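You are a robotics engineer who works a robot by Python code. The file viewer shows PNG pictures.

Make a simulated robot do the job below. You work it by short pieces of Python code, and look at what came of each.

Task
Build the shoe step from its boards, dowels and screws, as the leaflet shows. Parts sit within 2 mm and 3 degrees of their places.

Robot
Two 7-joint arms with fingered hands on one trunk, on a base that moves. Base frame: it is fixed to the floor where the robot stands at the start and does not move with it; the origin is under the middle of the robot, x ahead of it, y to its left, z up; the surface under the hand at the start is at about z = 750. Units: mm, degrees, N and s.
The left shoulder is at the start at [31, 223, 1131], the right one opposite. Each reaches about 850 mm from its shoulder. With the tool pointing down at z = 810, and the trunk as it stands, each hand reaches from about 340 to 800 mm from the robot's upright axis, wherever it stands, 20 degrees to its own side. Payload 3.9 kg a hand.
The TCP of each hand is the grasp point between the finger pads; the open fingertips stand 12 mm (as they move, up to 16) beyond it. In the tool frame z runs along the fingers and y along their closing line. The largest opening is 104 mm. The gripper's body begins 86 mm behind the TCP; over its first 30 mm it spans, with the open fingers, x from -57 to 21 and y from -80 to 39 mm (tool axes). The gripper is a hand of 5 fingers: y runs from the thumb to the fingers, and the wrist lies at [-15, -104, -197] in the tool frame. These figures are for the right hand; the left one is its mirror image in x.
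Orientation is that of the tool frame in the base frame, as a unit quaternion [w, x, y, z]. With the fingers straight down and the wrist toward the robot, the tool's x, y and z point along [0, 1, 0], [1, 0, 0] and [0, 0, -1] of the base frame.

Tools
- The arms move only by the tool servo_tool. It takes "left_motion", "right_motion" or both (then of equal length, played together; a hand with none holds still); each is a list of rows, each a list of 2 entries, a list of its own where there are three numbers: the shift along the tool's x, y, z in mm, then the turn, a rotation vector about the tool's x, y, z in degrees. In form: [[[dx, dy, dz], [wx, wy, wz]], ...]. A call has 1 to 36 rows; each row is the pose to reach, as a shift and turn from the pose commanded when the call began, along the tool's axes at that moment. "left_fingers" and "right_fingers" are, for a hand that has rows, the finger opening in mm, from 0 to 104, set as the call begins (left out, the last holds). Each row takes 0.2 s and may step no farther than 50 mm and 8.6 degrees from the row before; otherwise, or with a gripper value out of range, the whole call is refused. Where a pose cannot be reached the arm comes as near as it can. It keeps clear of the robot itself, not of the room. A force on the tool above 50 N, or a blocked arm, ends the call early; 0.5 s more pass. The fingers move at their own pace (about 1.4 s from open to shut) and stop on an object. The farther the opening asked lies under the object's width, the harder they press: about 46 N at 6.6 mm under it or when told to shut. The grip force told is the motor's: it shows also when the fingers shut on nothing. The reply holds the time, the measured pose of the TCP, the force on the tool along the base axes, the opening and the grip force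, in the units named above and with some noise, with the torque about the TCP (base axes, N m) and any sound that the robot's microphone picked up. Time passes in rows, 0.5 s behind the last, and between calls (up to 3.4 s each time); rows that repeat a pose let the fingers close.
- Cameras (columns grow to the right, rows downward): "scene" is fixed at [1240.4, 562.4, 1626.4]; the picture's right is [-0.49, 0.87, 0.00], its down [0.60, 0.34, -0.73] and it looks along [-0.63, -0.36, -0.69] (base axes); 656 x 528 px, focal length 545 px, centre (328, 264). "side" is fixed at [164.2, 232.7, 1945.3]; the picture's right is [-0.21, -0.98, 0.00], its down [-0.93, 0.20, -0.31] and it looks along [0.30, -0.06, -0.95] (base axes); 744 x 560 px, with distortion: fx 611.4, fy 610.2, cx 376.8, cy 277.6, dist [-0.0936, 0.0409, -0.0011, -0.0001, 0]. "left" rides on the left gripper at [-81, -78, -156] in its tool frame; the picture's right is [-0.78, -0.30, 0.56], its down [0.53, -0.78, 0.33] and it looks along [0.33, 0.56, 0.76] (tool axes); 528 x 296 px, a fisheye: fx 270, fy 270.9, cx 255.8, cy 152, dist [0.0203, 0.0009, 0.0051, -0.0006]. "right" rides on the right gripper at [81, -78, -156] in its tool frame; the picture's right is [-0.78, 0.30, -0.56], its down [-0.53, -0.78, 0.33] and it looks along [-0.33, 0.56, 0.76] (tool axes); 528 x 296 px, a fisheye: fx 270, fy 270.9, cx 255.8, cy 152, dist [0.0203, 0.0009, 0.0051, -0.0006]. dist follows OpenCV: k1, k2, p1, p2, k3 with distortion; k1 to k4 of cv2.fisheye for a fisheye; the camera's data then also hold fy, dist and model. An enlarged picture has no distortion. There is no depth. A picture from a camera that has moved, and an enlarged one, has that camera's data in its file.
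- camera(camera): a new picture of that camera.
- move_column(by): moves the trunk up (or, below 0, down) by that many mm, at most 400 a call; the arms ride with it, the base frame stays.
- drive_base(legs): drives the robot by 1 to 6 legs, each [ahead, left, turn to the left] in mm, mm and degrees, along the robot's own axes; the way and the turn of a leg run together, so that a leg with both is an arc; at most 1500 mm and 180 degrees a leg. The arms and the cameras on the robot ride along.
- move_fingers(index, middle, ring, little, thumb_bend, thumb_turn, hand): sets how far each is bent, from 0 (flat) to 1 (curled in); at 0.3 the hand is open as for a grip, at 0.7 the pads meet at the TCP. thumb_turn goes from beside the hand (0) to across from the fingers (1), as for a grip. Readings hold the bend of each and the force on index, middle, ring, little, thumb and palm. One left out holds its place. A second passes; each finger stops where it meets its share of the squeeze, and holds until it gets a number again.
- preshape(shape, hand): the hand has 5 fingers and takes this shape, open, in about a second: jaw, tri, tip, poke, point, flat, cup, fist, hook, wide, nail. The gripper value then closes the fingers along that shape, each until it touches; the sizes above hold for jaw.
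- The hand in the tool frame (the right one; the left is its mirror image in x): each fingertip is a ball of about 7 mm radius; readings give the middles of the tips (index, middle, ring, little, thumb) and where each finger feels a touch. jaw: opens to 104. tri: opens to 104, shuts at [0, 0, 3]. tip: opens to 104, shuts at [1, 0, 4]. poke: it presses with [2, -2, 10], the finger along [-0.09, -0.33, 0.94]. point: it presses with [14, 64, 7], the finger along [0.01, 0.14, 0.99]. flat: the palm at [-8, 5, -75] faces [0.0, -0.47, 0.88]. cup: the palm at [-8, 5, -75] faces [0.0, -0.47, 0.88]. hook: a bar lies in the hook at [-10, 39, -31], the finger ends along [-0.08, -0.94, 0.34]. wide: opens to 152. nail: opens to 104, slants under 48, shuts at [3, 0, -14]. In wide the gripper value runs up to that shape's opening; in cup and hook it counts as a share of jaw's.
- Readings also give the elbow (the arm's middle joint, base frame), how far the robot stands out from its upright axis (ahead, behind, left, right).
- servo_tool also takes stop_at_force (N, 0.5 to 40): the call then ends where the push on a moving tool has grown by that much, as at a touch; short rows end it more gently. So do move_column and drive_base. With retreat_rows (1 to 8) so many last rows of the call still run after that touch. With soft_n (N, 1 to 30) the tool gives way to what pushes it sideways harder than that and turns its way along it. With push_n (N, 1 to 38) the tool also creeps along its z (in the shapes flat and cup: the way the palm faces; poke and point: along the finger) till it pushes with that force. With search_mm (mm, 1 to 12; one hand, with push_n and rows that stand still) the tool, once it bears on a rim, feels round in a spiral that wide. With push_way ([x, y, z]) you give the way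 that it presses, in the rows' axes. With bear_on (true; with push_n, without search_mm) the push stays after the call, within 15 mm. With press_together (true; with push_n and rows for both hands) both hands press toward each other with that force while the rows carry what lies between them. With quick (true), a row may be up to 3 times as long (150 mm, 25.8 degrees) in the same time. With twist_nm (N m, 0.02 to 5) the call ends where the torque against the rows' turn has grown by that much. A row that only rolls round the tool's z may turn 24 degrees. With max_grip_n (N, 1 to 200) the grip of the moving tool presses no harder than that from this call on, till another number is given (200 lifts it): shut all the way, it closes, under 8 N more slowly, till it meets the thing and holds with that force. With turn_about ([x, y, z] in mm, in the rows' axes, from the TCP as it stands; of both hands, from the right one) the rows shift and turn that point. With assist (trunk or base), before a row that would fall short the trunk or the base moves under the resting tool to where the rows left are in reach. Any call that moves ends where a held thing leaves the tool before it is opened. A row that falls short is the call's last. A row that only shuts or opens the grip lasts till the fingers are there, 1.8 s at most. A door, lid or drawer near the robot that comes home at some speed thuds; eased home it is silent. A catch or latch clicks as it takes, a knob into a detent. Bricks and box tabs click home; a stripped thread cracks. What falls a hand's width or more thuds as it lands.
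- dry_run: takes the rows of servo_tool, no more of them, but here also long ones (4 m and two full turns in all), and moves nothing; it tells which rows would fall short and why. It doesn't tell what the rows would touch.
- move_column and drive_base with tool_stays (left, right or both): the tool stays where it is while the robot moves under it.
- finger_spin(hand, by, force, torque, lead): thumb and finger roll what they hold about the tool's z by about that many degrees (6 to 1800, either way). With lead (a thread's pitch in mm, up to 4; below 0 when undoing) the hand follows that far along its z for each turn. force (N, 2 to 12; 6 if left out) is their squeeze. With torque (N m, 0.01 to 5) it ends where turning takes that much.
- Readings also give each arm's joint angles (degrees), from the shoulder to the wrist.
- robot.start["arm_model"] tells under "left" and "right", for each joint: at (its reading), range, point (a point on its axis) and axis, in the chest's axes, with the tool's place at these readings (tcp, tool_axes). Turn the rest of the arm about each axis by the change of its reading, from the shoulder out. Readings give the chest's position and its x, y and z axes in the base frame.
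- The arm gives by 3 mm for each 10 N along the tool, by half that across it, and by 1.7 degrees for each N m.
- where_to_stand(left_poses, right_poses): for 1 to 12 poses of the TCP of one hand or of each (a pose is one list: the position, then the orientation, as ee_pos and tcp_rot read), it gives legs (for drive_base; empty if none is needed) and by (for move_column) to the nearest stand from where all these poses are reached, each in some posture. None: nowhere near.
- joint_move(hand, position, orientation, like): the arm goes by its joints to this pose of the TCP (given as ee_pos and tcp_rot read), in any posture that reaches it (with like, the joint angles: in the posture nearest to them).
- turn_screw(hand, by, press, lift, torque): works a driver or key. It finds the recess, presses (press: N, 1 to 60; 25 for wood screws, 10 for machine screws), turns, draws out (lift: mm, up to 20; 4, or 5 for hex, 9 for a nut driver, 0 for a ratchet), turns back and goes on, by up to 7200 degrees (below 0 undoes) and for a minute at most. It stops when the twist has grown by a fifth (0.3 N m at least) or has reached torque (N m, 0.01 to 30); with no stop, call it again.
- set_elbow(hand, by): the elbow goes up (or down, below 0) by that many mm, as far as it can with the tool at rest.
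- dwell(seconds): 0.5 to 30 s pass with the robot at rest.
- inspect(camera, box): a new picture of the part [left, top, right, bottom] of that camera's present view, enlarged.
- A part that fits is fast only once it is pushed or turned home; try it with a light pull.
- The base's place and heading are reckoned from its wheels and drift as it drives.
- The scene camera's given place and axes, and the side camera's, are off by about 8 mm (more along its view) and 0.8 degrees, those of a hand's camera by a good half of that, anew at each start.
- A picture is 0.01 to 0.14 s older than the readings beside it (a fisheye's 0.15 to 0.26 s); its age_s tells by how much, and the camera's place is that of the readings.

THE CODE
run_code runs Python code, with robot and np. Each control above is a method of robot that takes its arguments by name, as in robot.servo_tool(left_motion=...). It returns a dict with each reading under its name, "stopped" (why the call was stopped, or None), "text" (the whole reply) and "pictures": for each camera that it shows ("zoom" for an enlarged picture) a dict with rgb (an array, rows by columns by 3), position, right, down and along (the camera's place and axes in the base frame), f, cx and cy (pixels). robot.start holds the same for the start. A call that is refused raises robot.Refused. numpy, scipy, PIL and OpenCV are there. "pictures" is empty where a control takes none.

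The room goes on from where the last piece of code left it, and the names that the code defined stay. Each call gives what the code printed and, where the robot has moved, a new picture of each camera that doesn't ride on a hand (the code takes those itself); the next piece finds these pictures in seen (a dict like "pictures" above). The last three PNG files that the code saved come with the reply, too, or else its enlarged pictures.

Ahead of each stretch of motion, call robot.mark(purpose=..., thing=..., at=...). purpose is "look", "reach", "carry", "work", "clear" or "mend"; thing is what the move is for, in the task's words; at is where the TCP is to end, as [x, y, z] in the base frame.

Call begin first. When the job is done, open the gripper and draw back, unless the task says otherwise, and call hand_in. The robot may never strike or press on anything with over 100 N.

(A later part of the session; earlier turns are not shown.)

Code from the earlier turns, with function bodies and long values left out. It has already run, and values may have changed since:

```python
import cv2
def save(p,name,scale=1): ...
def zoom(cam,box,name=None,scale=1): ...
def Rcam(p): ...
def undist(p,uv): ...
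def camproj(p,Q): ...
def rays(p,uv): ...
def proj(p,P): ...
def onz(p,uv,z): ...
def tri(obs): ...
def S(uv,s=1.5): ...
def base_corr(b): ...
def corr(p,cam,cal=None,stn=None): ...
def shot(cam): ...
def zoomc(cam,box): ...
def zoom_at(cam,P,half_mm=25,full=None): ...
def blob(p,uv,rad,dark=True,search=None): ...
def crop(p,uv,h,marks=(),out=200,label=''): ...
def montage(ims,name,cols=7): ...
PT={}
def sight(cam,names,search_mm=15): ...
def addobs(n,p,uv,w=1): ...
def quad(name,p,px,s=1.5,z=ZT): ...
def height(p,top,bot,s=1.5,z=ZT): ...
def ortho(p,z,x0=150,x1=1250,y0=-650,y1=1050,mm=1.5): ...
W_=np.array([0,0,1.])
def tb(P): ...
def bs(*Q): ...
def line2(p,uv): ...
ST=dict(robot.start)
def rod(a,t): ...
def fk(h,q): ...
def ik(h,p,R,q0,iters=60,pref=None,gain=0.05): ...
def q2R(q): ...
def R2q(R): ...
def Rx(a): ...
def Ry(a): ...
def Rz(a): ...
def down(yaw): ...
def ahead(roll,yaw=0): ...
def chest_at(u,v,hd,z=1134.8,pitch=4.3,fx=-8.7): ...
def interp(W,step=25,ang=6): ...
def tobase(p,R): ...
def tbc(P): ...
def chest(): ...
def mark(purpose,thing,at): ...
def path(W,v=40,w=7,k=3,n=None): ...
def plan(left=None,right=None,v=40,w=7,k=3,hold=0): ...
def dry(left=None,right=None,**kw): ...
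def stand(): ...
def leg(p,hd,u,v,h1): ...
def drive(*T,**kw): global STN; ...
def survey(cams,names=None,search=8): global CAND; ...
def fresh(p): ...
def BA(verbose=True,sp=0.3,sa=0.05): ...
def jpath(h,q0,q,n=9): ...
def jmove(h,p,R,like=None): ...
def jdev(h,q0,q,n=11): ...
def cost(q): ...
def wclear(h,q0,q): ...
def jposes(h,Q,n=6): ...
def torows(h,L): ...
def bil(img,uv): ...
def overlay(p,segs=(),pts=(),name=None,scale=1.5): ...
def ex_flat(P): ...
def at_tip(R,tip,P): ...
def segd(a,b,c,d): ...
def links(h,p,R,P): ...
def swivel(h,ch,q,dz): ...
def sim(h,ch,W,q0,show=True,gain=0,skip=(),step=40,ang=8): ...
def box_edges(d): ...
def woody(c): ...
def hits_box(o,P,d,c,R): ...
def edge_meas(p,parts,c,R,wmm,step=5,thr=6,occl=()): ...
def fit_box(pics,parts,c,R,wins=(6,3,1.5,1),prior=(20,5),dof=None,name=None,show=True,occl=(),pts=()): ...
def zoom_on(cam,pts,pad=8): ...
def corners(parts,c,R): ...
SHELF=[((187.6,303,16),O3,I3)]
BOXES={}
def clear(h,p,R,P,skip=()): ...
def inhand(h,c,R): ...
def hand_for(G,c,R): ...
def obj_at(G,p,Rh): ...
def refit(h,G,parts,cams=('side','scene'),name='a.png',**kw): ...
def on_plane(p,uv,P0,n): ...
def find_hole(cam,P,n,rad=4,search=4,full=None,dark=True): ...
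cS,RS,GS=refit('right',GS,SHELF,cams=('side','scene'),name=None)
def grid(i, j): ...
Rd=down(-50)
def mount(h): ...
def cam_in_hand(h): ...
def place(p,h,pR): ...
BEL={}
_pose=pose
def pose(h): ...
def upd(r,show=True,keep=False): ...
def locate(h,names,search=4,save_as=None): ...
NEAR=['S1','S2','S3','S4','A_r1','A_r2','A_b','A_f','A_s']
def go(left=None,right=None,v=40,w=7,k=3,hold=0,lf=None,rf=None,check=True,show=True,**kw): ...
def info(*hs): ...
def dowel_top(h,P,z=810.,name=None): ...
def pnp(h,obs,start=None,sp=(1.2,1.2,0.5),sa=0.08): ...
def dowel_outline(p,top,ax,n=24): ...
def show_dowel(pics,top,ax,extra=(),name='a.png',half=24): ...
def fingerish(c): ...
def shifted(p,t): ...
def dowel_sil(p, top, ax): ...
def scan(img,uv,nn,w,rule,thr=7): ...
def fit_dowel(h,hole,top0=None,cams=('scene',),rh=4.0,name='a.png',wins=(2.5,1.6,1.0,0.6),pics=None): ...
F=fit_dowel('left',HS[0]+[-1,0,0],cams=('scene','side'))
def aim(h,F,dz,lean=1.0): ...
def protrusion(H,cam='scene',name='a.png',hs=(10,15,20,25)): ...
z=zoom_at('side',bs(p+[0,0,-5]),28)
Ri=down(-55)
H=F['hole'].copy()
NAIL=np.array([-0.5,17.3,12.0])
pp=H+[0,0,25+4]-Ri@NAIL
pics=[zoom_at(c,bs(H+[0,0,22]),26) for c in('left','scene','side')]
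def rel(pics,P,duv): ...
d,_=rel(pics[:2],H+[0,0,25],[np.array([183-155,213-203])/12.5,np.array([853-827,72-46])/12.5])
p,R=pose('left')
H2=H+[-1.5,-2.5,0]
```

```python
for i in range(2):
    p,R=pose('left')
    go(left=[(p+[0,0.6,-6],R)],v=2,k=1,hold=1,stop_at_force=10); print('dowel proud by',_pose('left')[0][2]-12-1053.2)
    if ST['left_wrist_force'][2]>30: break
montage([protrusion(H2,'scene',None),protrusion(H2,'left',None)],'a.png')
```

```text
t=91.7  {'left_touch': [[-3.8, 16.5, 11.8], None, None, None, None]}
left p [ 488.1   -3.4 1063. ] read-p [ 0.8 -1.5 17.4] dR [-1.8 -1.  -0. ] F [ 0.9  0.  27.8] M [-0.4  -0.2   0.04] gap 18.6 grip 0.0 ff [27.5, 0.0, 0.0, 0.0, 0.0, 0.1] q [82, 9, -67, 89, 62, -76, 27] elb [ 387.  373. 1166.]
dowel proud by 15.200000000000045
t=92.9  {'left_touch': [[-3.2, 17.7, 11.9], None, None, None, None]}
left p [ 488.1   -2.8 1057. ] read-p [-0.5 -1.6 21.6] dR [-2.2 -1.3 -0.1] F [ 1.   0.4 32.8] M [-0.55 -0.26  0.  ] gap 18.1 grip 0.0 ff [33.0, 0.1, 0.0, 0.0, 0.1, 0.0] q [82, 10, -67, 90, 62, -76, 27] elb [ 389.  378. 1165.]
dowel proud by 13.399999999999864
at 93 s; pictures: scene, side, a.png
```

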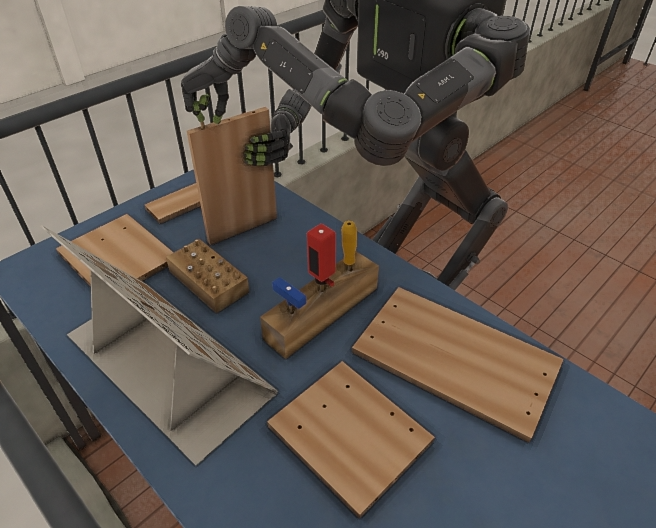

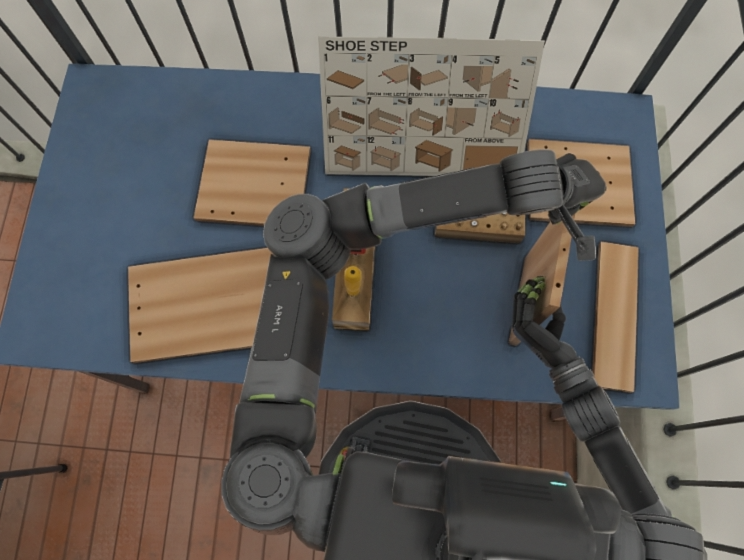

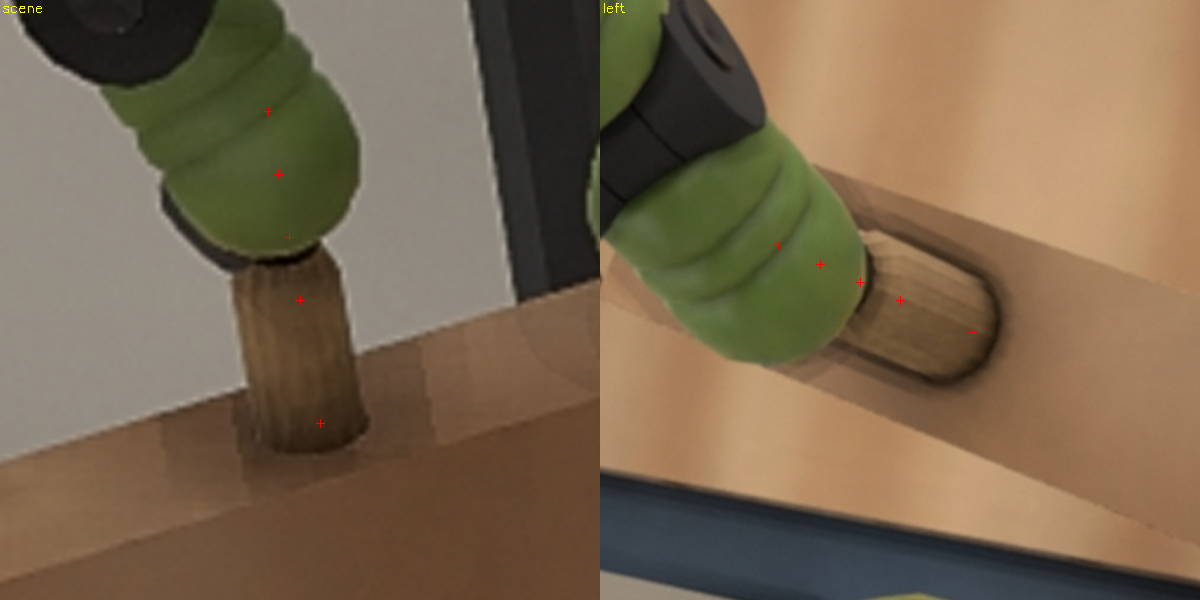

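```python
for i in range(3):
    p,R=pose('left'); f=ST['left_wrist_force'][2]
    if f>43: break
    go(left=[(p+[0,0.4,-min(5,(45.5-f)*0.62)],R)],v=2,k=1,hold=1); print('dowel proud by',_pose('left')[0][2]-12-1053.2)
montage([protrusion(H2,'scene',None),protrusion(H2,'left',None)],'a.png')
```

```text
t=94.0  {'left_touch': [[-3.0, 18.1, 11.6], None, None, None, None]}
left p [ 488.1   -2.4 1052. ] read-p [-0.8 -2.4 25.8] dR [-2.7 -1.5 -0.1] F [ 0.7  1.2 37.4] M [-0.67 -0.32  0.  ] gap 17.4 grip 0.1 ff [37.4, 0.0, 0.1, 0.0, 0.0, 0.0] q [81, 10, -67, 90, 61, -76, 28] elb [ 385.  376. 1160.]
dowel proud by 12.599999999999909
t=95.3  {'left_touch': [[-3.1, 17.7, 11.6], None, None, None, None]}
left p [ 488.1   -2.  1047. ] read-p [ 0.2 -2.5 27.2] dR [-3.  -1.5 -0. ] F [ 0.6  0.2 42.2] M [-0.69 -0.36  0.03] gap 18.9 grip 0.0 ff [41.8, 0.1, 0.1, 0.1, 0.0, 0.0] q [81, 10, -67, 90, 61, -75, 28] elb [ 385.  375. 1160.]
dowel proud by 9.0
t=96.0  {'left_touch': [[-2.9, 16.9, 12.1], None, None, None, None]}
left p [ 488.1   -1.6 1044.9] read-p [ 0.5 -3.2 29. ] dR [-2.9 -1.6 -0.1] F [ 0.6  1.1 43.2] M [-0.69 -0.31  0.01] gap 16.6 grip 0.0 ff [43.1, 0.1, 0.0, 0.0, 0.1, 0.1] q [81, 10, -67, 90, 61, -75, 27] elb [ 386.  380. 1156.]
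dowel proud by 8.700000000000045
at 96 s; pictures: scene, side, a.png
```

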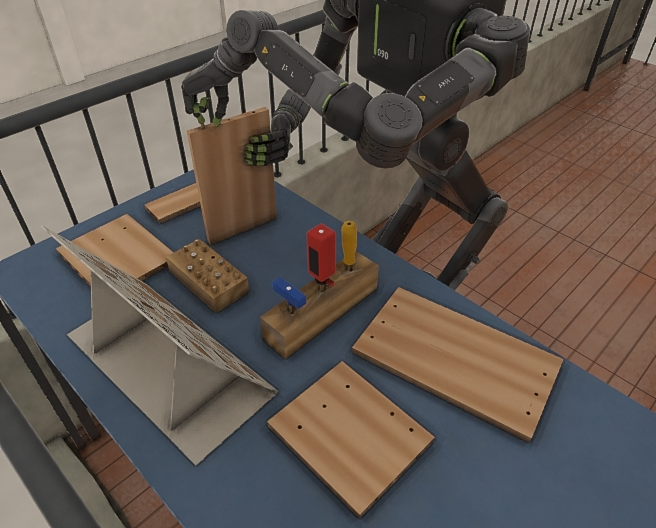

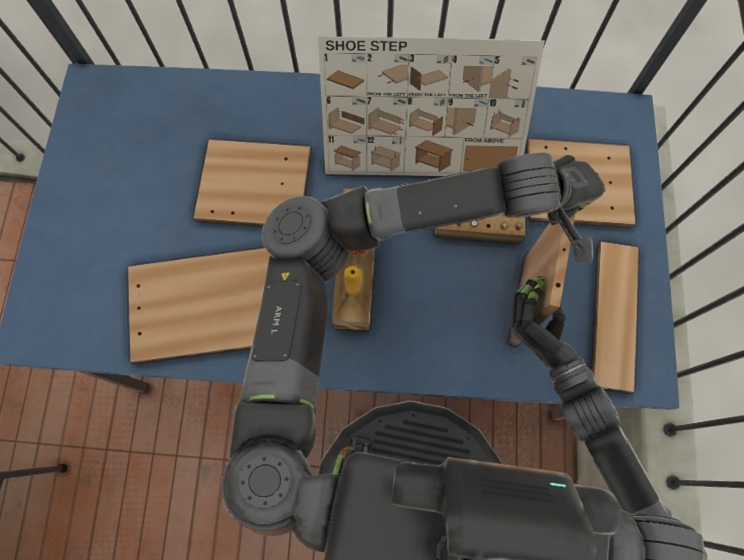

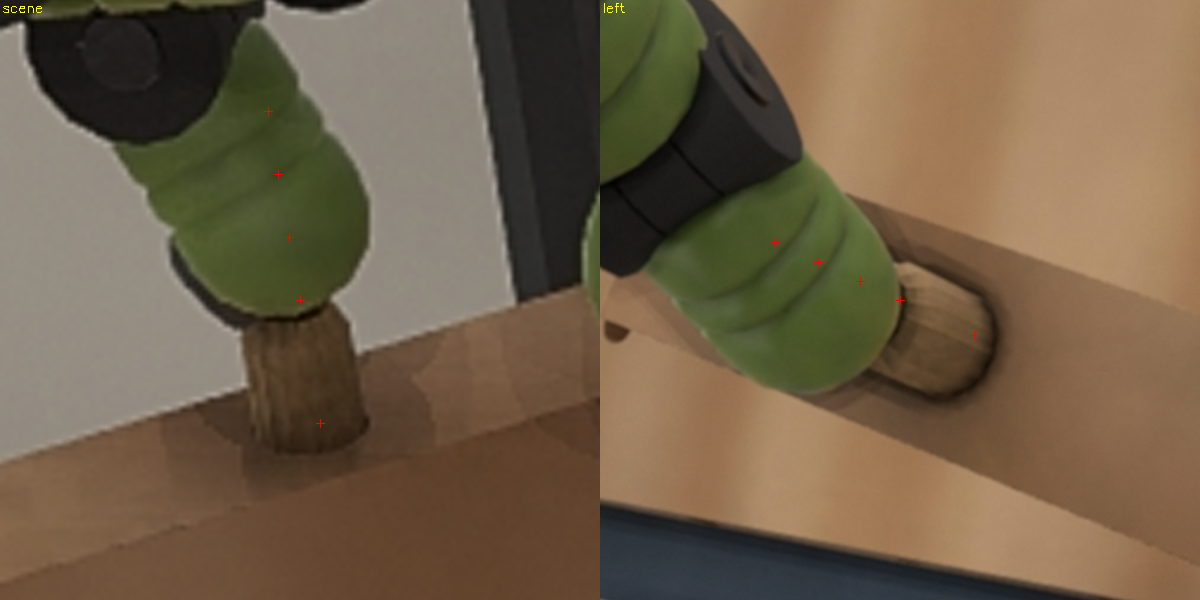

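```python
p,R=pose('left'); G1=np.r_[grid(1,2)[:2],810]
mark('reach','dowel',G1)
W=[(p+[0,0,50],R),((545,45,1105),down(-52)),(G1+[-8,15,150],Rd),(G1+[0,0,60],Rd),(G1+[0,0,24],Rd)]
sim('left',chest(),[(p,R)]+W,ST['left_joint angles'],skip=('block',))
go(left=W,v=35,k=3,hold=3)
locate('left',NEAR); D=dowel_top('left',G1,name='b.png')
cS,RS,GS=refit('right',GS,SHELF,name=None); BOXES['shelf']=(SHELF[0][0],cS,RS)
HS=[cS+RS@np.array([x,-151.5,0]) for x in(59.85,-59.85)]; print(HS)
q=zoom_at('scene',bs(HS[0]),20); show_dowel([q],HS[0]+[0,0,9.5],-W_,[HS[0]],half=16)
```

```text
[ 488.   -2. 1095.] [ 84   8 -66  86  65 -79  26] err 0.0 elbow [ 387.  369. 1179.] clear (55, 'hand', 'shelf')
  [ 545.   45. 1105.] [ 85  13 -64  80  67 -78  19] err 0.0 elbow [ 387.  395. 1185.] clear (89, 'hand', 'shelf')
  [602.  82. 960.] [ 72  16 -68  72  62 -63   9] err 0.0 elbow [ 373.  416. 1114.] clear (72, 'hand', 'shelf')
  [610.  67. 870.] [ 66  11 -70  61  59 -53   5] err 0.0 elbow [ 361.  390. 1077.] clear (53, 'fore', 'drv')
  [610.  67. 834.] [ 63  10 -71  57  59 -49   2] err 0.0 elbow [ 354.  382. 1063.] clear (36, 'fore', 'drv')
t=99.5  {'left_mean force': [0.19, 0.09, -0.08], 'right_mean force': [-1.0, 0.07, -3.64]}
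left p [610.   67.2 834. ] read-p [-3.  -0.   1.1] dR [-0.1  0.2 -0.1] F [ 0.7 -0.7  0.9] M [ 0.01  0.01 -0.01] gap 19.3 grip 0.0 ff [0.1, 0.0, 0.0, 0.0, 0.1, 0.0] q [63, 11, -71, 60, 58, -50, 4] elb [ 357.  386. 1058.]
pnp left off the reading [-0.6   0.76 -0.14  0.06 -0.02  0.14] res [0.03 0.09 0.03 0.03 0.04 0.07 0.04 0.06]
left at [606.4   67.88 834.96]
dowel top [610.82  67.56 810.  ] off grid [0.8 0.4] score 5.2
fit c [439.03  -7.23 901.83] axes [[0.9823, -0.1872, 0.001], [0.0008, -0.0013, -1.0], [0.1872, 0.9823, -0.0011]] n/med [(211, 0.08), (214, 0.11)]
in hand [55.6  4.3 30.4] moved [ 0.5 -3.7 -0.3] turned [ 1.08  0.15 -0.1 ]
[array([ 497.71,  -18.25, 1053.39]), array([ 380.12,    4.16, 1053.27])]
at 100 s; pictures: scene, side, b.png, a.png
```

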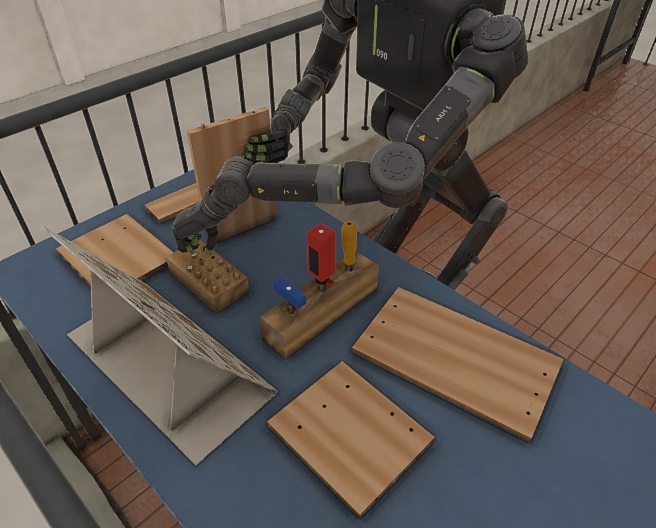

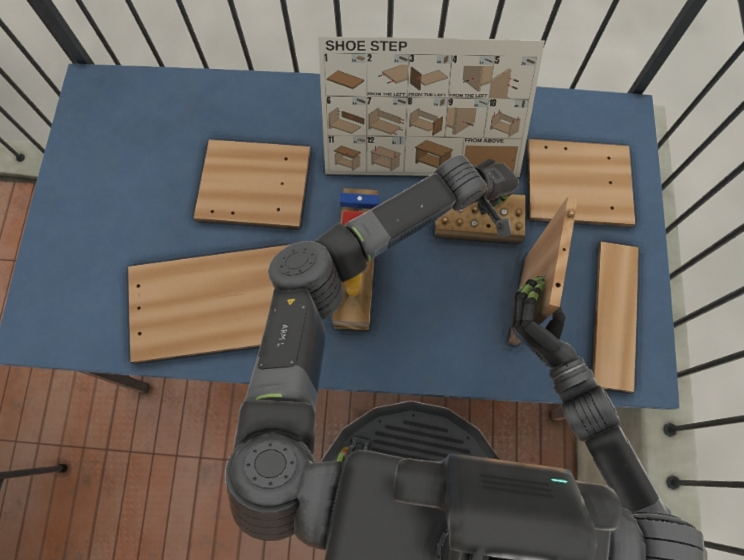

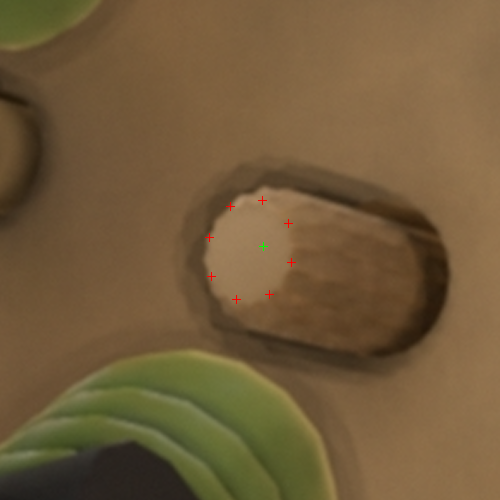

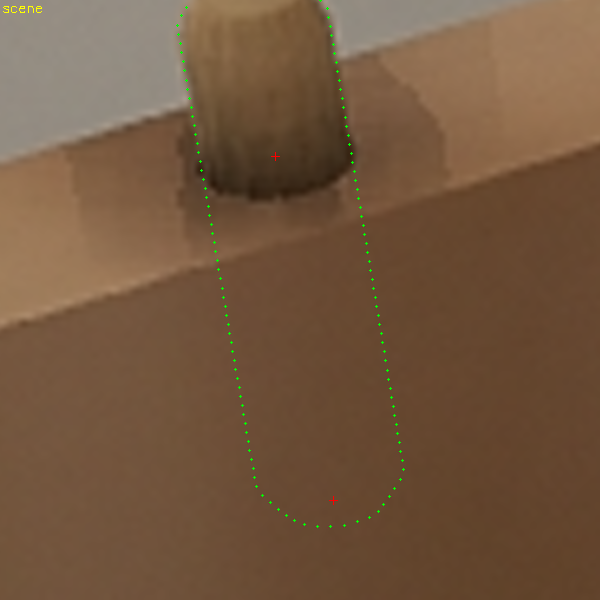

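```python
def proud(H,hs=(9,10,11),cam='scene',out=500):
    q=zoom_at(cam,bs(H+[0,0,5]),15); k=q['f']/((bs(H)-q['position'])@Rcam(q))[2]; uv=proj(q,bs(H+[0,0,5]))[0]; half=11; s=out/(2*half*k); im=crop(q,uv,half*k,[],out,cam)
    th=np.linspace(0,2*np.pi,30,endpoint=False); ring=np.c_[np.cos(th),np.sin(th),0*th]
    for z_,r_,col in [(0,4,(0,255,0))]+[(h_,2.8,c_) for h_,c_ in zip(hs,[(255,0,0),(0,255,255),(0,0,255)])]:
        for u in (proj(q,bs(H+[0,0,z_]+r_*ring))-uv)*s+out/2-0.5: cv2.circle(im,(int(round(u[0])),int(round(u[1]))),1,col,-1)
    return im
ims=[proud(HS[0]),proud(HS[0],cam='side')]
for n in['T_r2','T_r1','B_b','B_r2']:
    q=zoom_at('side',PT[n],10); P=tb(PT[n]); k=q['f']/((PT[n]-q['position'])@Rcam(q))[2]; uv=proj(q,PT[n])[0]; im=crop(q,uv,6*k,[],500,n); im=np.clip((im.astype(float)-12)*3.2,0,255).astype(np.uint8)
    th=np.linspace(0,2*np.pi,30,endpoint=False); ring=np.c_[np.cos(th),np.sin(th),0*th]*4
    for z_,col in[(9,(255,0,0)),(11,(0,255,255)),(13,(0,0,255))]:
        for u in (proj(q,bs(P-[0,0,z_]+ring))-uv)*500/(12*k)+249.5: cv2.circle(im,(int(round(u[0])),int(round(u[1]))),2,col,-1)
    ims.append(im)
montage(ims,'a.png',3)
```

```text
at 100 s; pictures: a.png
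```

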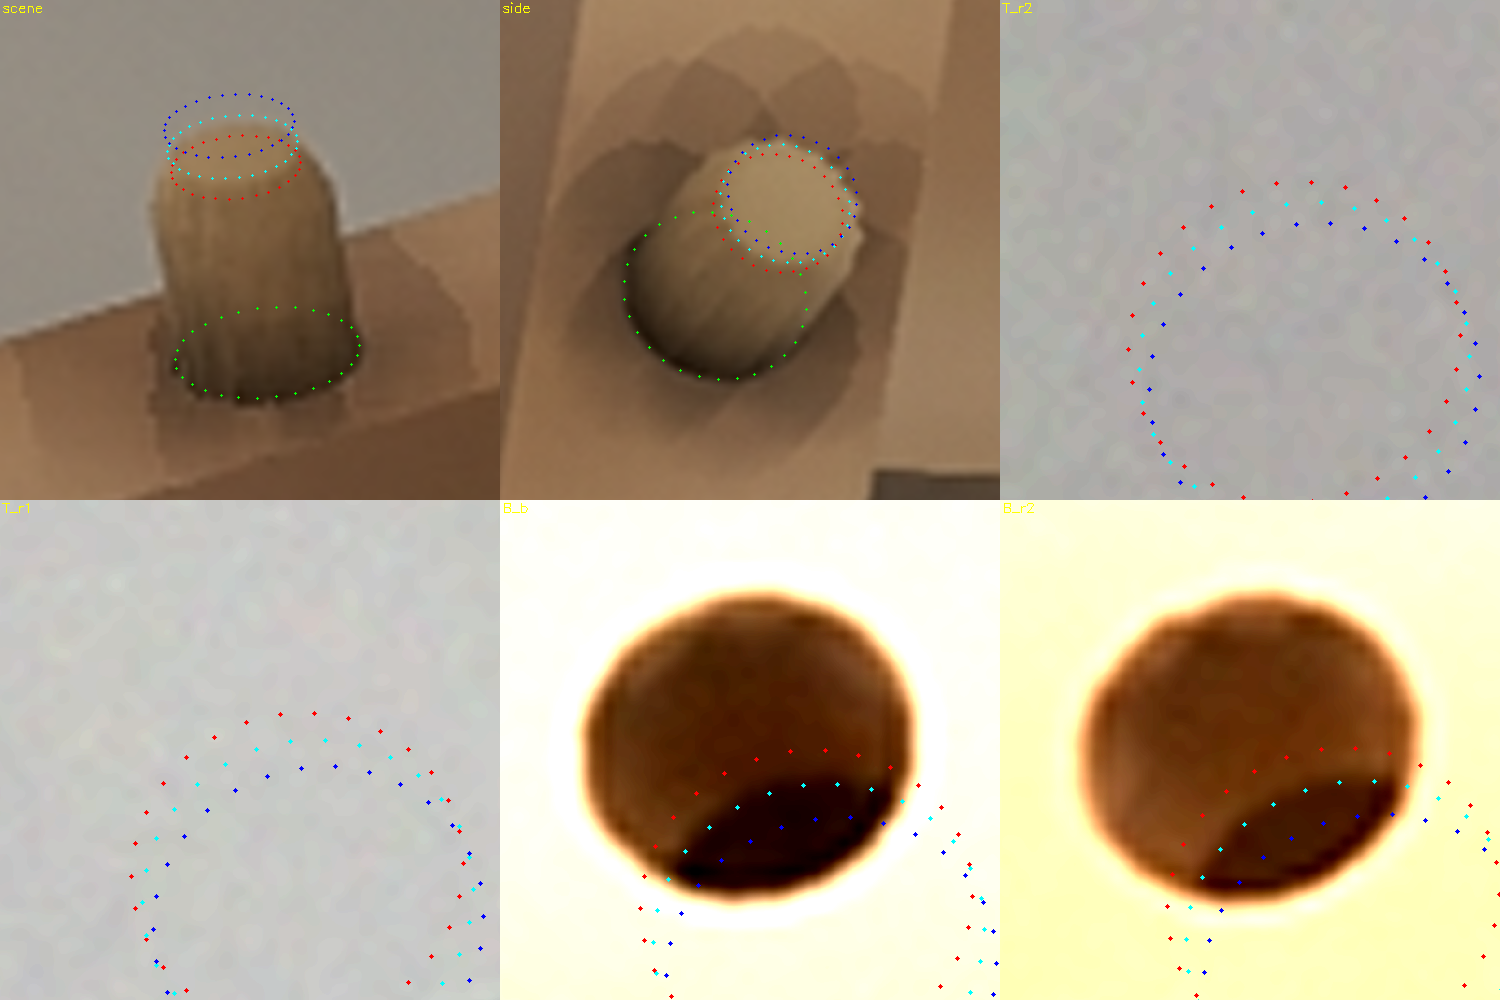

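```python
def grab(h,D,Rd,marks,name='b.png'):
    sx=-1 if h=='left' else 1; off=np.array([0.3*sx,0.3,0]); f={'lf' if h=='left' else 'rf':0}
    pg=np.r_[D[:2],809.8]-Rd@off
    go(**{h:[(pg+[0,0,9],Rd),(pg,Rd)]},v=8,k=2,hold=2,show=False)
    for i in range(3):
        if len(locate(h,marks))<2: BEL.pop(h,None)
        D=dowel_top(h,D,name=name); p,R=pose(h); e=R.T@(D-p); print('dowel in hand axes',e)
        if abs(e[0]-off[0])<1.1 and abs(e[1]-off[1])<2 and abs(e[2])<1.6: break
        if i==2: raise RuntimeError('not centred')
        go(**{h:[(np.r_[D[:2],809.8]-Rd@off,Rd)]},v=3,k=1,hold=2,show=False)
    go(**{h:[(p+[0,0,0.01],R)]},k=1,hold=1,max_grip_n=6,**f); t=np.array(ST[h+'_fingertips']); print(t[[0,4]])
    ff=ST[h+'_finger forces']; assert ff[0]>3 and ff[4]>3 and 15<t[0,1]-t[4,1]<21,'no hold'
    return p,R
p,R=grab('left',D,Rd,NEAR)
mark('carry','dowel',HS[1]+[0,0,30])
go(left=[(p+[0,0,30],R)],v=8,k=1,show=False)
W=[(p+[-5,20,170],R),((540,70,1105),down(-52)),(HS[1]+[0,0,52],Ri),(HS[1]+[0,0,37],Ri)]
sim('left',chest(),[pose('left')]+W,ST['left_joint angles'],skip=('block',))
go(left=W,v=35,k=3,hold=3)
F=fit_dowel('left',HS[1],cams=('scene','side'))
```

```text
pnp left off the reading [-0.17 -0.33 -0.12  0.08 -0.04  0.17] res [0.12 0.11 0.19 0.05 0.05 0.1 ]
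left at [612.22  69.37 810.38]
dowel top [610.92  67.96 810.  ] off grid [0.1 0.4] score 11.5
dowel in hand axes [-1.9   0.24  0.39]
pnp left off the reading [-0.02 -0.26  0.82  0.01 -0.09  0.14] res [0.07 0.1  0.1  0.03 0.04]
left at [611.87  67.94 808.82]
dowel top [610.82  67.66 810.  ] off grid [-0.1 -0.3] score 11.2
dowel in hand axes [-0.98 -0.46 -1.18]
t=104.0  {'left_mean force': [0.47, 0.25, 0.17], 'left_touch': [[-4.3, 1.8, 3.7], None, None, None, [-3.4, -4.0, 2.9]], 'right_mean force': [-0.66, 0.36, -2.31]}
left p [611.9  67.9 808.8] read-p [ 0.   0.7 -0.4] dR [0.1 0.1 0.1] F [2.5 0.2 0.4] M [-0.01 -0.05  0.02] gap 4.5 grip 2.9 ff [2.5, 0.1, 0.0, 0.0, 2.0, 0.0] q [62, 9, -72, 55, 59, -46, 1] elb [ 351.  378. 1055.]
[[-0.6  6.8  4.1]
 [ 0.5 -8.6  2. ]]
Traceback (most recent call last):
  File "code72", line 15, in <module>
    p,R=grab('left',D,Rd,NEAR)
        ~~~~^^^^^^^^^^^^^^^^^^
  File "code72", line 13, in grab
    ff=ST[h+'_finger forces']; assert ff[0]>3 and ff[4]>3 and 15<t[0,1]-t[4,1]<21,'no hold'
                                      ^^^^^^^^^^^^^^^^^^^^^^^^^^^^^^^^^^^^^^^^^^^
AssertionError: no hold
at 104 s; pictures: scene, side, b.png
```

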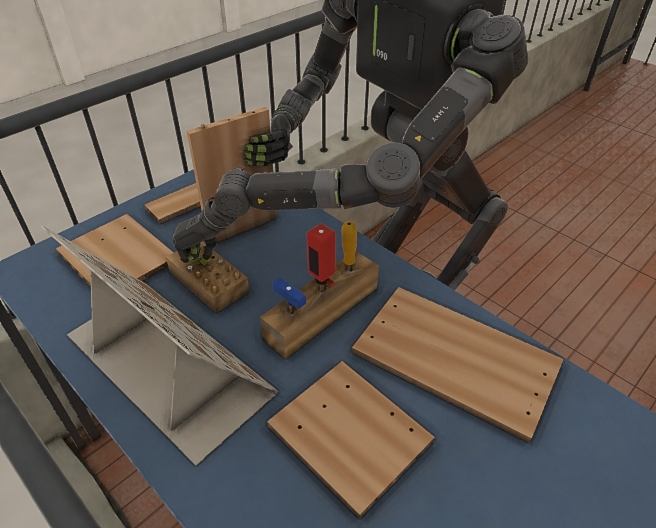

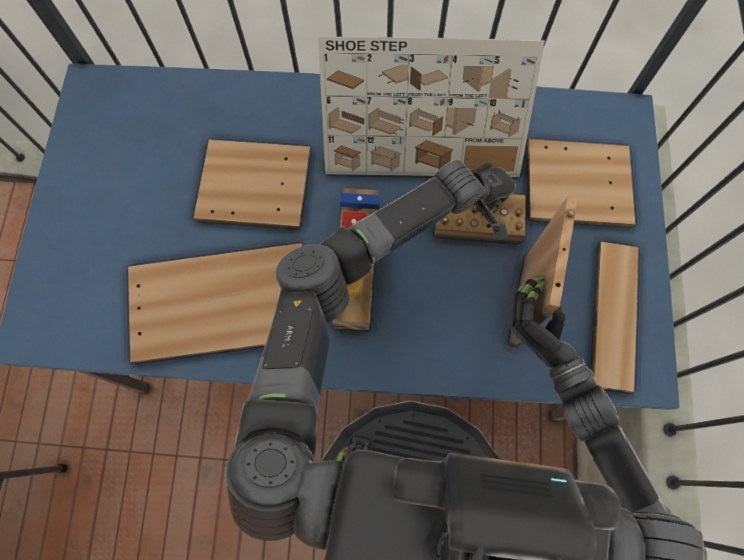

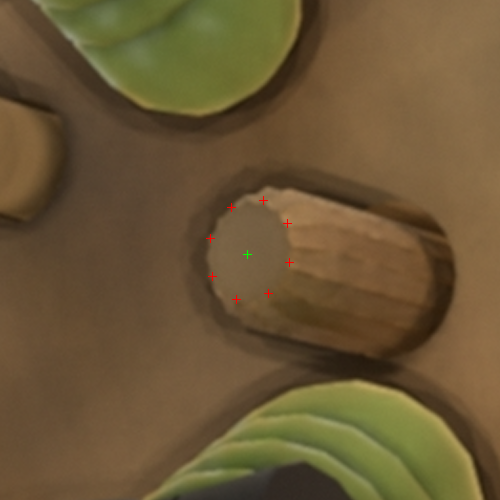

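```python
p,R=pose('left')
z=zoom_at('left',bs(p),20); overlay(z,pts=[p],name='a.png',scale=1.5)
mark('mend','dowel',p)
OFFX={'left':1.1,'right':0.3}
go(left=[(p+R@[-2.1,-0.7,-0.5],R)],v=1.2,k=1,hold=2,lf=16)
locate('left',NEAR); D=dowel_top('left',G1,name='b.png'); p,R=pose('left'); print(R.T@(D-p)); print(ST['left_fingertips'])
```

```text
t=109.7  {'left_mean force': [0.1, 0.2, 0.07], 'right_mean force': [0.02, 0.01, -2.0]}
left p [609.8  67.1 809.3] read-p [-0.1  0.2  0.4] dR [-0.  -0.2 -0. ] F [ 0.8  0.9 -1.4] M [ 0.   -0.01  0.  ] gap 18.9 grip 0.0 ff [0.0, 0.1, 0.0, 0.0, 0.0, 0.0] q [62, 9, -73, 55, 59, -46, 1] elb [ 351.  378. 1054.]
pnp left off the reading [ 2.69  1.    0.13 -0.06  0.43 -0.81] res [0.2  0.37 0.12 0.44 0.13]
left at [612.45  68.28 809.83]
dowel top [610.42  66.46 810.  ] off grid [ 0.4 -0.7] score 4.5
[-2.72  0.13 -0.15]
[[-1.1, 14.4, 4.0], [9.2, -3.9, -46.6], [25.1, -7.1, -54.5], [35.6, -8.9, -62.5], [0.0, -15.9, 3.1]]
at 110 s; pictures: scene, side, a.png, b.png
```

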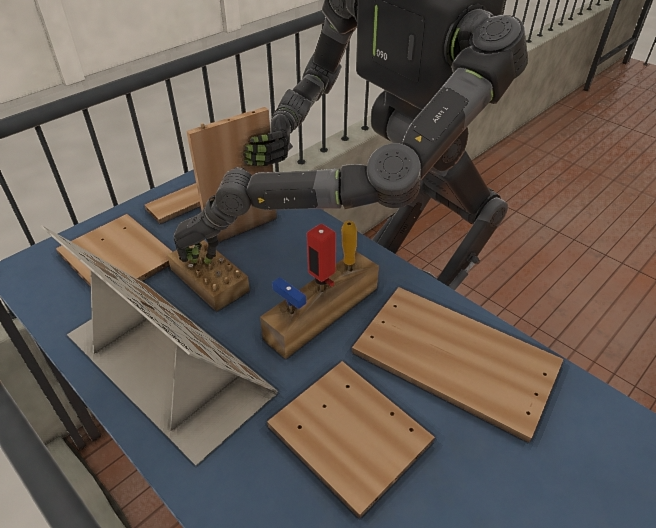

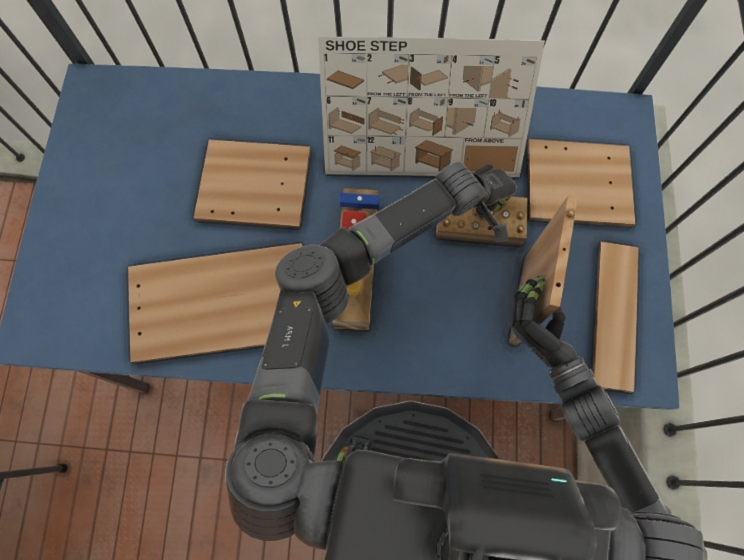

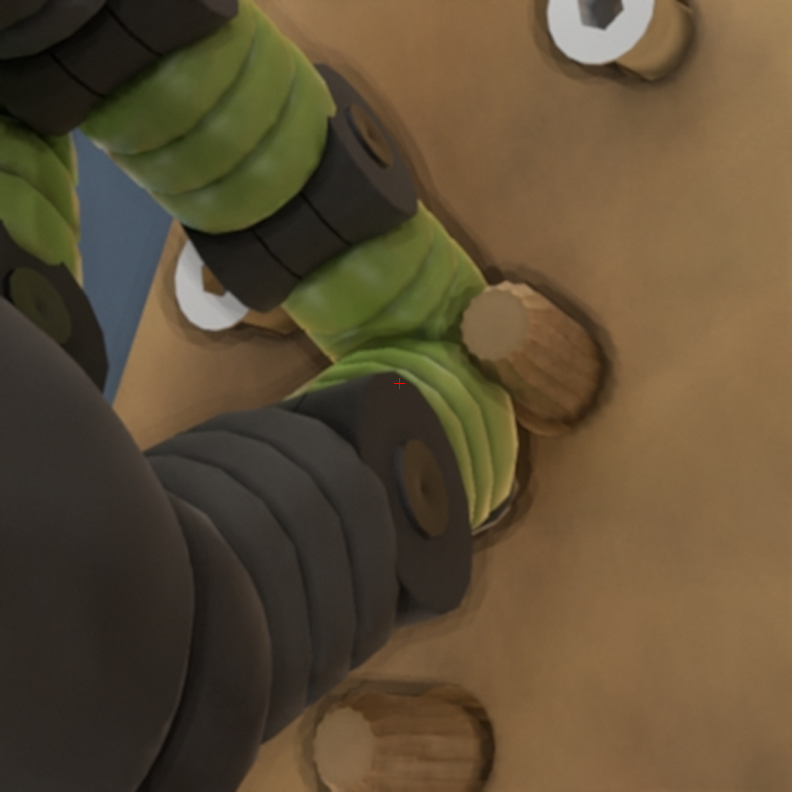

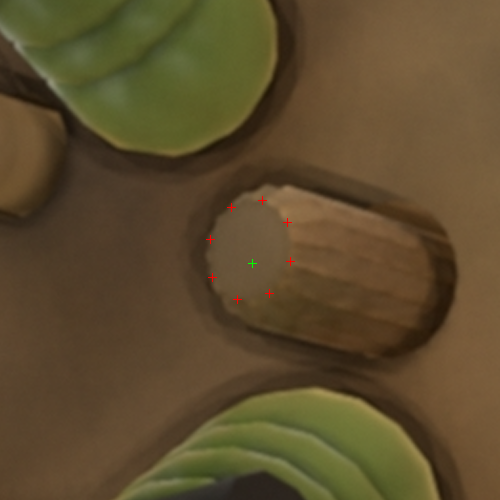

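```python
def remeasure_block(cams=('scene','side'),search=6,names=('S1','S2','S3','S4')):
    old={n:tb(PT[n]) for n in('S1','S2','S3','S4')}; got={}
    for cam in cams:
        for n in names:
            p=zoom_at(cam,PT[n],20); uv=proj(p,PT[n])[0]; Q=(PT[n]-p['position'])@Rcam(p); k=p['f']/Q[2]; b=blob(p,uv,4.6*k,False,search*k)
            if b is None: continue
            v=p['position']-PT[n]; rr=b[1]/k/np.sqrt(abs(v[2])/np.linalg.norm(v)*np.linalg.norm(Q)/Q[2])
            if b[2]>25 and abs(rr-5)<0.35: got.setdefault(n,[]).append(tb(onz(p,[b[0]],805.1))[0])
    print({n:(np.mean(v,0)-old[n])[:2].round(1).tolist() for n,v in got.items()})
    if len(got)>=2:
        A=np.array([old[n][:2] for n in got]); B=np.array([np.mean(got[n],0)[:2] for n in got]); a_=A-A.mean(0); b_=B-B.mean(0)
        th=np.arctan2((a_[:,0]*b_[:,1]-a_[:,1]*b_[:,0]).sum(),(a_*b_).sum()); Rr=Rz(np.degrees(th))[:2,:2]
        for n in old: PT[n]=bs(np.r_[np.mean(got[n],0)[:2] if n in got else B.mean(0)+Rr@(old[n][:2]-A.mean(0)),805.1])
remeasure_block()
print([tb(PT[n]-PT['o'+n]).round(1) for n in('S1','S2','S3','S4')])
G1=np.r_[grid(1,2)[:2],810]
locate('left',NEAR); D=dowel_top('left',G1,name='b.png'); p,R=pose('left'); print(R.T@(D-p))
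OFF={'left':np.array([1.6,1.6,0]),'right':np.array([0.3,0,0])}
def grab(h,D,Rd,marks,name='b.png',first=True):
    off=OFF[h]; key='lf' if h=='left' else 'rf'; tg=lambda D:np.r_[D[:2],809.8]-Rd@off
    go(**{h:[(tg(D)+[0,0,9],Rd),(tg(D),Rd)] if first else [(tg(D),Rd)]},v=8 if first else 3,k=2 if first else 1,hold=2,show=False)
    for i in range(4):
        if len(locate(h,marks))<2: BEL.pop(h,None)
        D=dowel_top(h,D,name=name); p,R=pose(h); e=R.T@(D-p); print('dowel in hand axes',e)
        if abs(e[0]-off[0])<0.9 and abs(e[1]-off[1])<2.2 and abs(e[2])<1.6: break
        if i==3: raise RuntimeError('not centred')
        go(**{h:[(tg(D),Rd)]},v=3,k=1,hold=2,show=False)
    go(**{h:[(p+[0,0,0.01],R)]},k=1,hold=2,max_grip_n=5,**{key:0}); t=np.array(ST[h+'_fingertips']); print(t[[0,4]].tolist())
    ff=ST[h+'_finger forces']
    if not(ff[0]>3 and ff[4]>3 and 16.3<t[0,1]-t[4,1]<21):
        go(**{h:[(p+[0,0,0.02],R)]},k=1,**{key:16}); raise RuntimeError('no hold; opened again')
    return p,R
p,R=grab('left',D,Rd,NEAR,first=False)
mark('carry','dowel',HS[1]+[0,0,30])
go(left=[(p+[0,0,30],R)],v=8,k=1)
W=[(p+[-5,20,170],R),((540,70,1105),down(-52)),(HS[1]+[0,0,52],Ri),(HS[1]+[0,0,37],Ri)]
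sim('left',chest(),[pose('left')]+W,ST['left_joint angles'],skip=('block',))
go(left=W,v=35,k=3,hold=3)
F=fit_dowel('left',HS[1],cams=('scene','side'))
```

```text
{'S1': [-4.8, -2.8], 'S4': [-4.4, -3.5], 'S3': [-5.3, -3.4]}
[array([-11.6,  -4.9,  -0. ]), array([-10.8,  -5.7,   0. ]), array([-12.9,  -5.9,   0. ]), array([-11.7,  -6.4,  -0. ])]
pnp left off the reading [-0.95 -0.73 -0.19  0.06 -0.01 -0.08] res [0.04 0.12 0.1  0.1  0.08]
left at [608.81  66.55 809.51]
dowel top [606.48  64.71 810.  ] off grid [1.3 0.8] score 5.9
[-2.97 -0.08 -0.49]
pnp left off the reading [-0.03  1.22  0.05  0.02 -0.03  0.04] res [0.06 0.09 0.05 0.03 0.03 0.04]
left at [605.67  64.86 809.85]
dowel top [606.08  64.21 810.  ] off grid [-0.4 -0.5] score 10.6
dowel in hand axes [-0.11  0.75 -0.15]
pnp left off the reading [ 0.53 -0.96  0.3   0.04 -0.1   0.07] res [0.05 0.08 0.16 0.03 0.05 0.08]
left at [603.53  63.36 810.1 ]
dowel top [606.08  64.31 810.  ] off grid [0.  0.1] score 7.4
dowel in hand axes [2.56 0.91 0.1 ]
pnp left off the reading [ 0.35 -0.79 -0.1   0.05 -0.06  0.01] res [0.07 0.08 0.12 0.03 0.01 0.05]
left at [603.48  64.92 810.1 ]
dowel top [606.18  64.21 810.  ] off grid [ 0.1 -0.1] score 9.5
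dowel in hand axes [1.61 2.27 0.09]
t=113.8  {'left_mean force': [0.03, -0.05, 0.07], 'left_touch': [[-0.2, 2.9, 4.0], None, None, None, [0.0, -4.3, 4.0]], 'right_mean force': [0.23, -0.04, -2.37]}
left p [603.5  64.9 810.1] read-p [-0.3  0.4  0.5] dR [-0.2  0.  -0.1] F [ 0.2 -0.6  0.3] M [-0.04 -0.   -0.02] gap 3.6 grip 5.1 ff [4.4, 0.0, 0.0, 0.0, 4.1, 0.1] q [62, 10, -73, 57, 58, -47, 3] elb [ 352.  379. 1052.]
[[-1.4, 7.8, 4.6], [0.2, -11.0, 3.3]]
t=115.3  {'left_touch': [[-0.5, 2.8, 3.5], None, None, None, [-0.1, -4.6, 4.4]]}
left p [603.5  64.9 840.1] read-p [-0.2  0.9 -0.1] dR [-0.1  0.1 -0. ] F [1.1 0.6 0.2] M [-0.01  0.02  0.02] gap 3.6 grip 4.7 ff [4.1, 0.0, 0.1, 0.0, 4.1, 0.0] q [64, 11, -72, 61, 58, -50, 5] elb [ 358.  384. 1064.]
  [598.  85. 980.] [ 74  17 -67  74  63 -66  10] err 0.0 elbow [ 376.  420. 1124.] clear (55, 'fore', 'drv')
  [ 540.   70. 1105.] [ 85  17 -63  86  69 -79  19] err 0.0 elbow [ 386.  420. 1181.] clear (85, 'hand', 'shelf')
  [ 380.    4. 1105.] [ 85   9 -67 108  64 -88  45] err 0.0 elbow [ 388.  371. 1184.] clear (90, 'hand', 'shelf')
  [ 380.    4. 1090.] [ 84   9 -68 109  62 -87  46] err 0.0 elbow [ 388.  374. 1174.] clear (75, 'hand', 'shelf')
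t=119.3  {'left_mean force': [0.07, 0.08, -0.41], 'left_touch': [[-0.5, 2.8, 3.9], None, None, None, [-0.4, -4.5, 3.9]], 'right_mean force': [0.29, 0.2, -2.82]}
left p [ 380.1    4.2 1090.3] read-p [-0.9  1.7 -0.3] dR [-0.2 -0.1 -0.1] F [-0.3 -0.8 -0.5] M [-0.01 -0.03 -0.03] gap 3.5 grip 5.0 ff [4.0, 0.0, 0.1, 0.0, 4.0, 0.0] q [83, 10, -68, 110, 62, -87, 46] elb [ 389.  380. 1172.]
dowel end to hole [-1.3  -3.65 -6.81] lean [ 0.9 -2.6] top in hand [ 2.2  0.3 -0.2] hand off [-0.1  1.6 -0.1] hole [ 380.3    3.5 1053.3] n [(32, 24), (64, 35), (0, 0)]
at 119 s; pictures: scene, side, b.png, a.png
```

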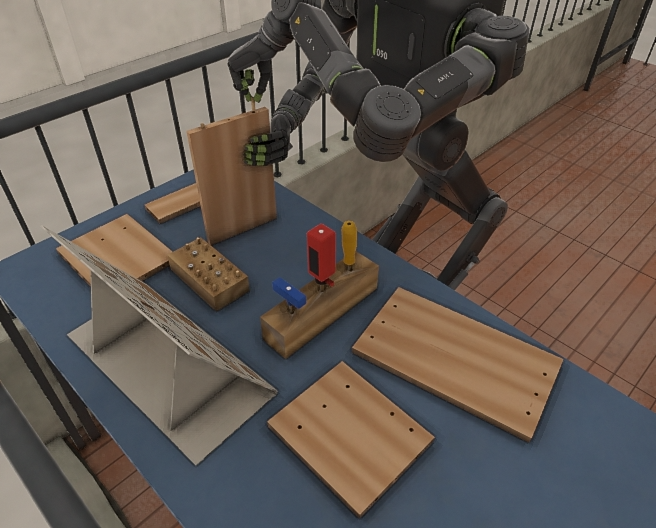

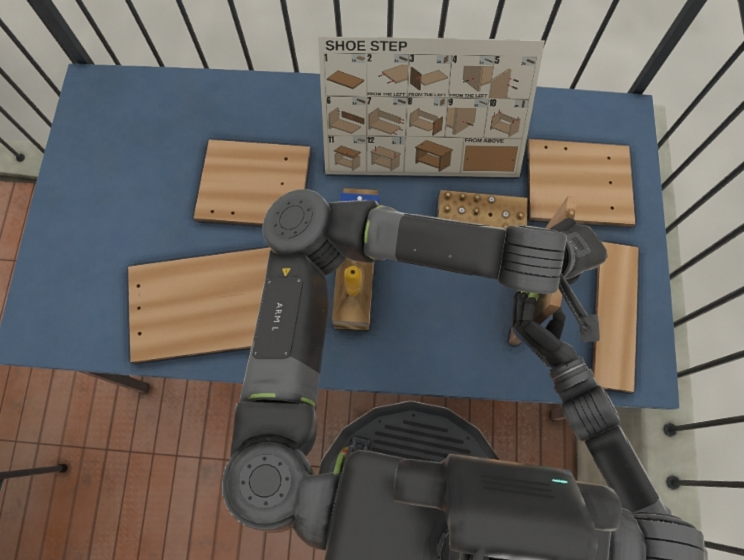

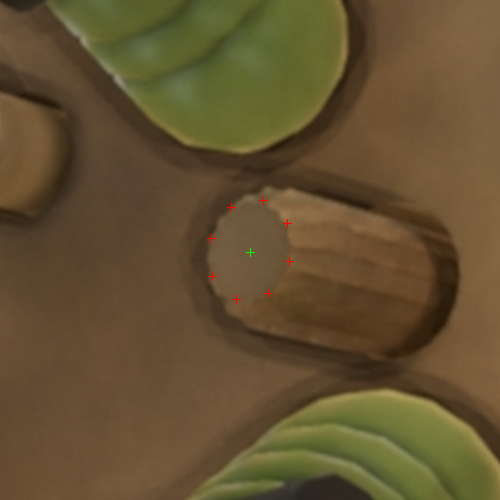

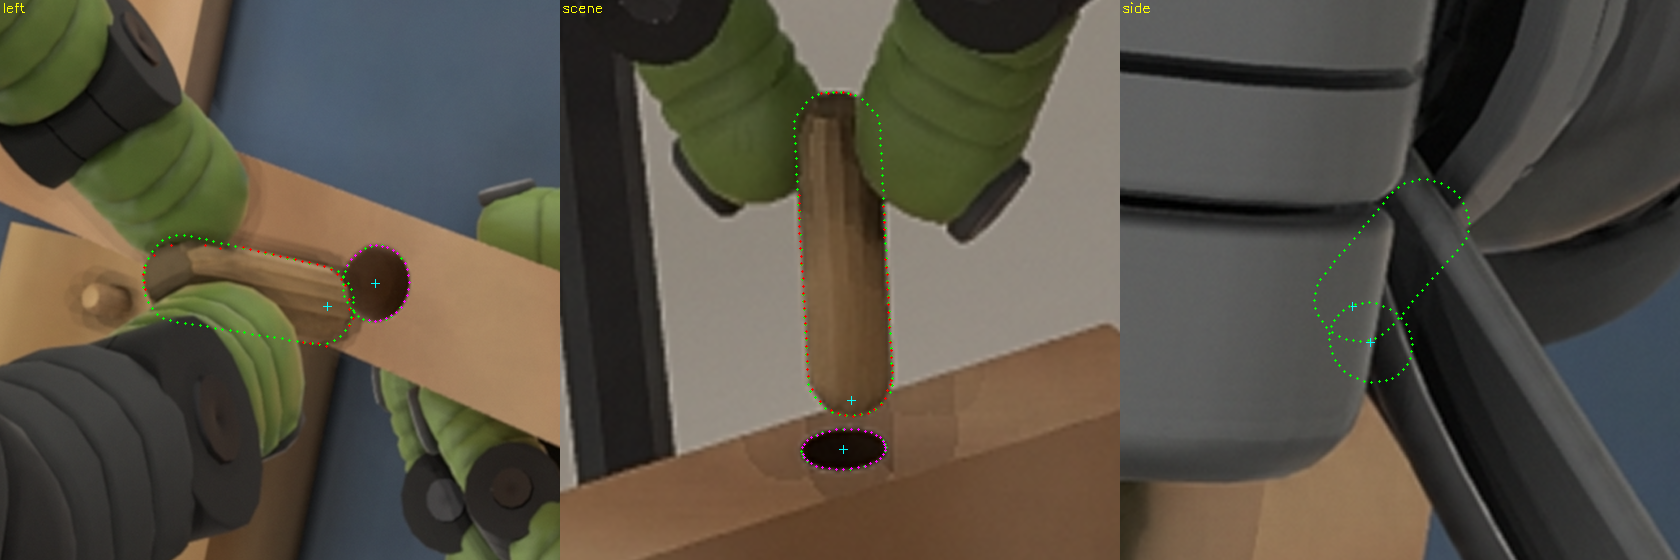

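```python
def start_dowel(h,F,cams=('scene','side'),tol=0.9,depth=4.6):
    for i in range(3):
        if np.linalg.norm(F['d'][:2])<tol and np.linalg.norm(F['ax'][:2])<0.07: break
        go(**{h:[aim(h,F,5-i*0.7)]},v=2.5,w=1.6,k=1,hold=2,show=False)
        p,R=_pose(h); F=fit_dowel(h,F['hole'],cams=cams)
    else:
        if np.linalg.norm(F['d'][:2])>1.3: raise RuntimeError('not lined up')
    p,R=_pose(h); BEL[h]=(p+F['t'],R); p,R=pose(h)
    r=go(**{h:[(p+np.r_[F['d'][:2]*0.5,F['d'][2]+1],R),(p+np.r_[F['d'][:2]*0.5,F['d'][2]-depth-1.5],R)]},v=2,k=1,stop_at_force=2.5)
    ins=(p[2]-F['t'][2]-_pose(h)[0][2])+F['d'][2]; print('went in by %.1f'%ins,np.array(ST[h+'_fingertips'])[[0,4]].tolist())
    return F,ins
mark('work','dowel',F['hole']+[0,0,25])
F,ins=start_dowel('left',F)
montage([protrusion(F['hole'],'scene',None),protrusion(F['hole'],'left',None)],'b.png')
```

```text
dowel end to hole [-0.63  0.26 -3.78] lean [0.4 0.3] top in hand [1.3 0.3 1.3] hand off [0.2 0.5 0. ] hole [ 380.3    3.6 1053.3] n [(29, 16), (58, 29), (0, 0)]
t=122.1 STOPPED: stopped in row 5 (left hand): the force on the tool changed by as much as was asked; the commanded pose now lies on the row's line, as far along as the tool got {'left_touch': [[0.3, 2.6, 3.8], None, None, None, [0.5, -4.3, 4.0]], 'stopped in row 5 (left hand)': "the force on the tool changed by as much as was asked; the commanded pose now lies on the row's line, as far along as the tool got"}
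left p [ 378.4    1.2 1080.4] read-p [-0.2 -0.5 -0. ] dR [ 0. -0.  0.] F [ 0.8 -0.5  0.3] M [0.01 0.01 0.01] gap 4.3 grip 5.1 ff [4.3, 0.0, 0.0, 0.0, 4.0, 0.2] q [84, 8, -69, 107, 62, -88, 46] elb [ 390.  368. 1174.]
went in by 4.1 [[-1.4, 7.8, 4.6], [-0.1, -10.4, 3.6]]
at 122 s; pictures: scene, side, a.png, b.png
```

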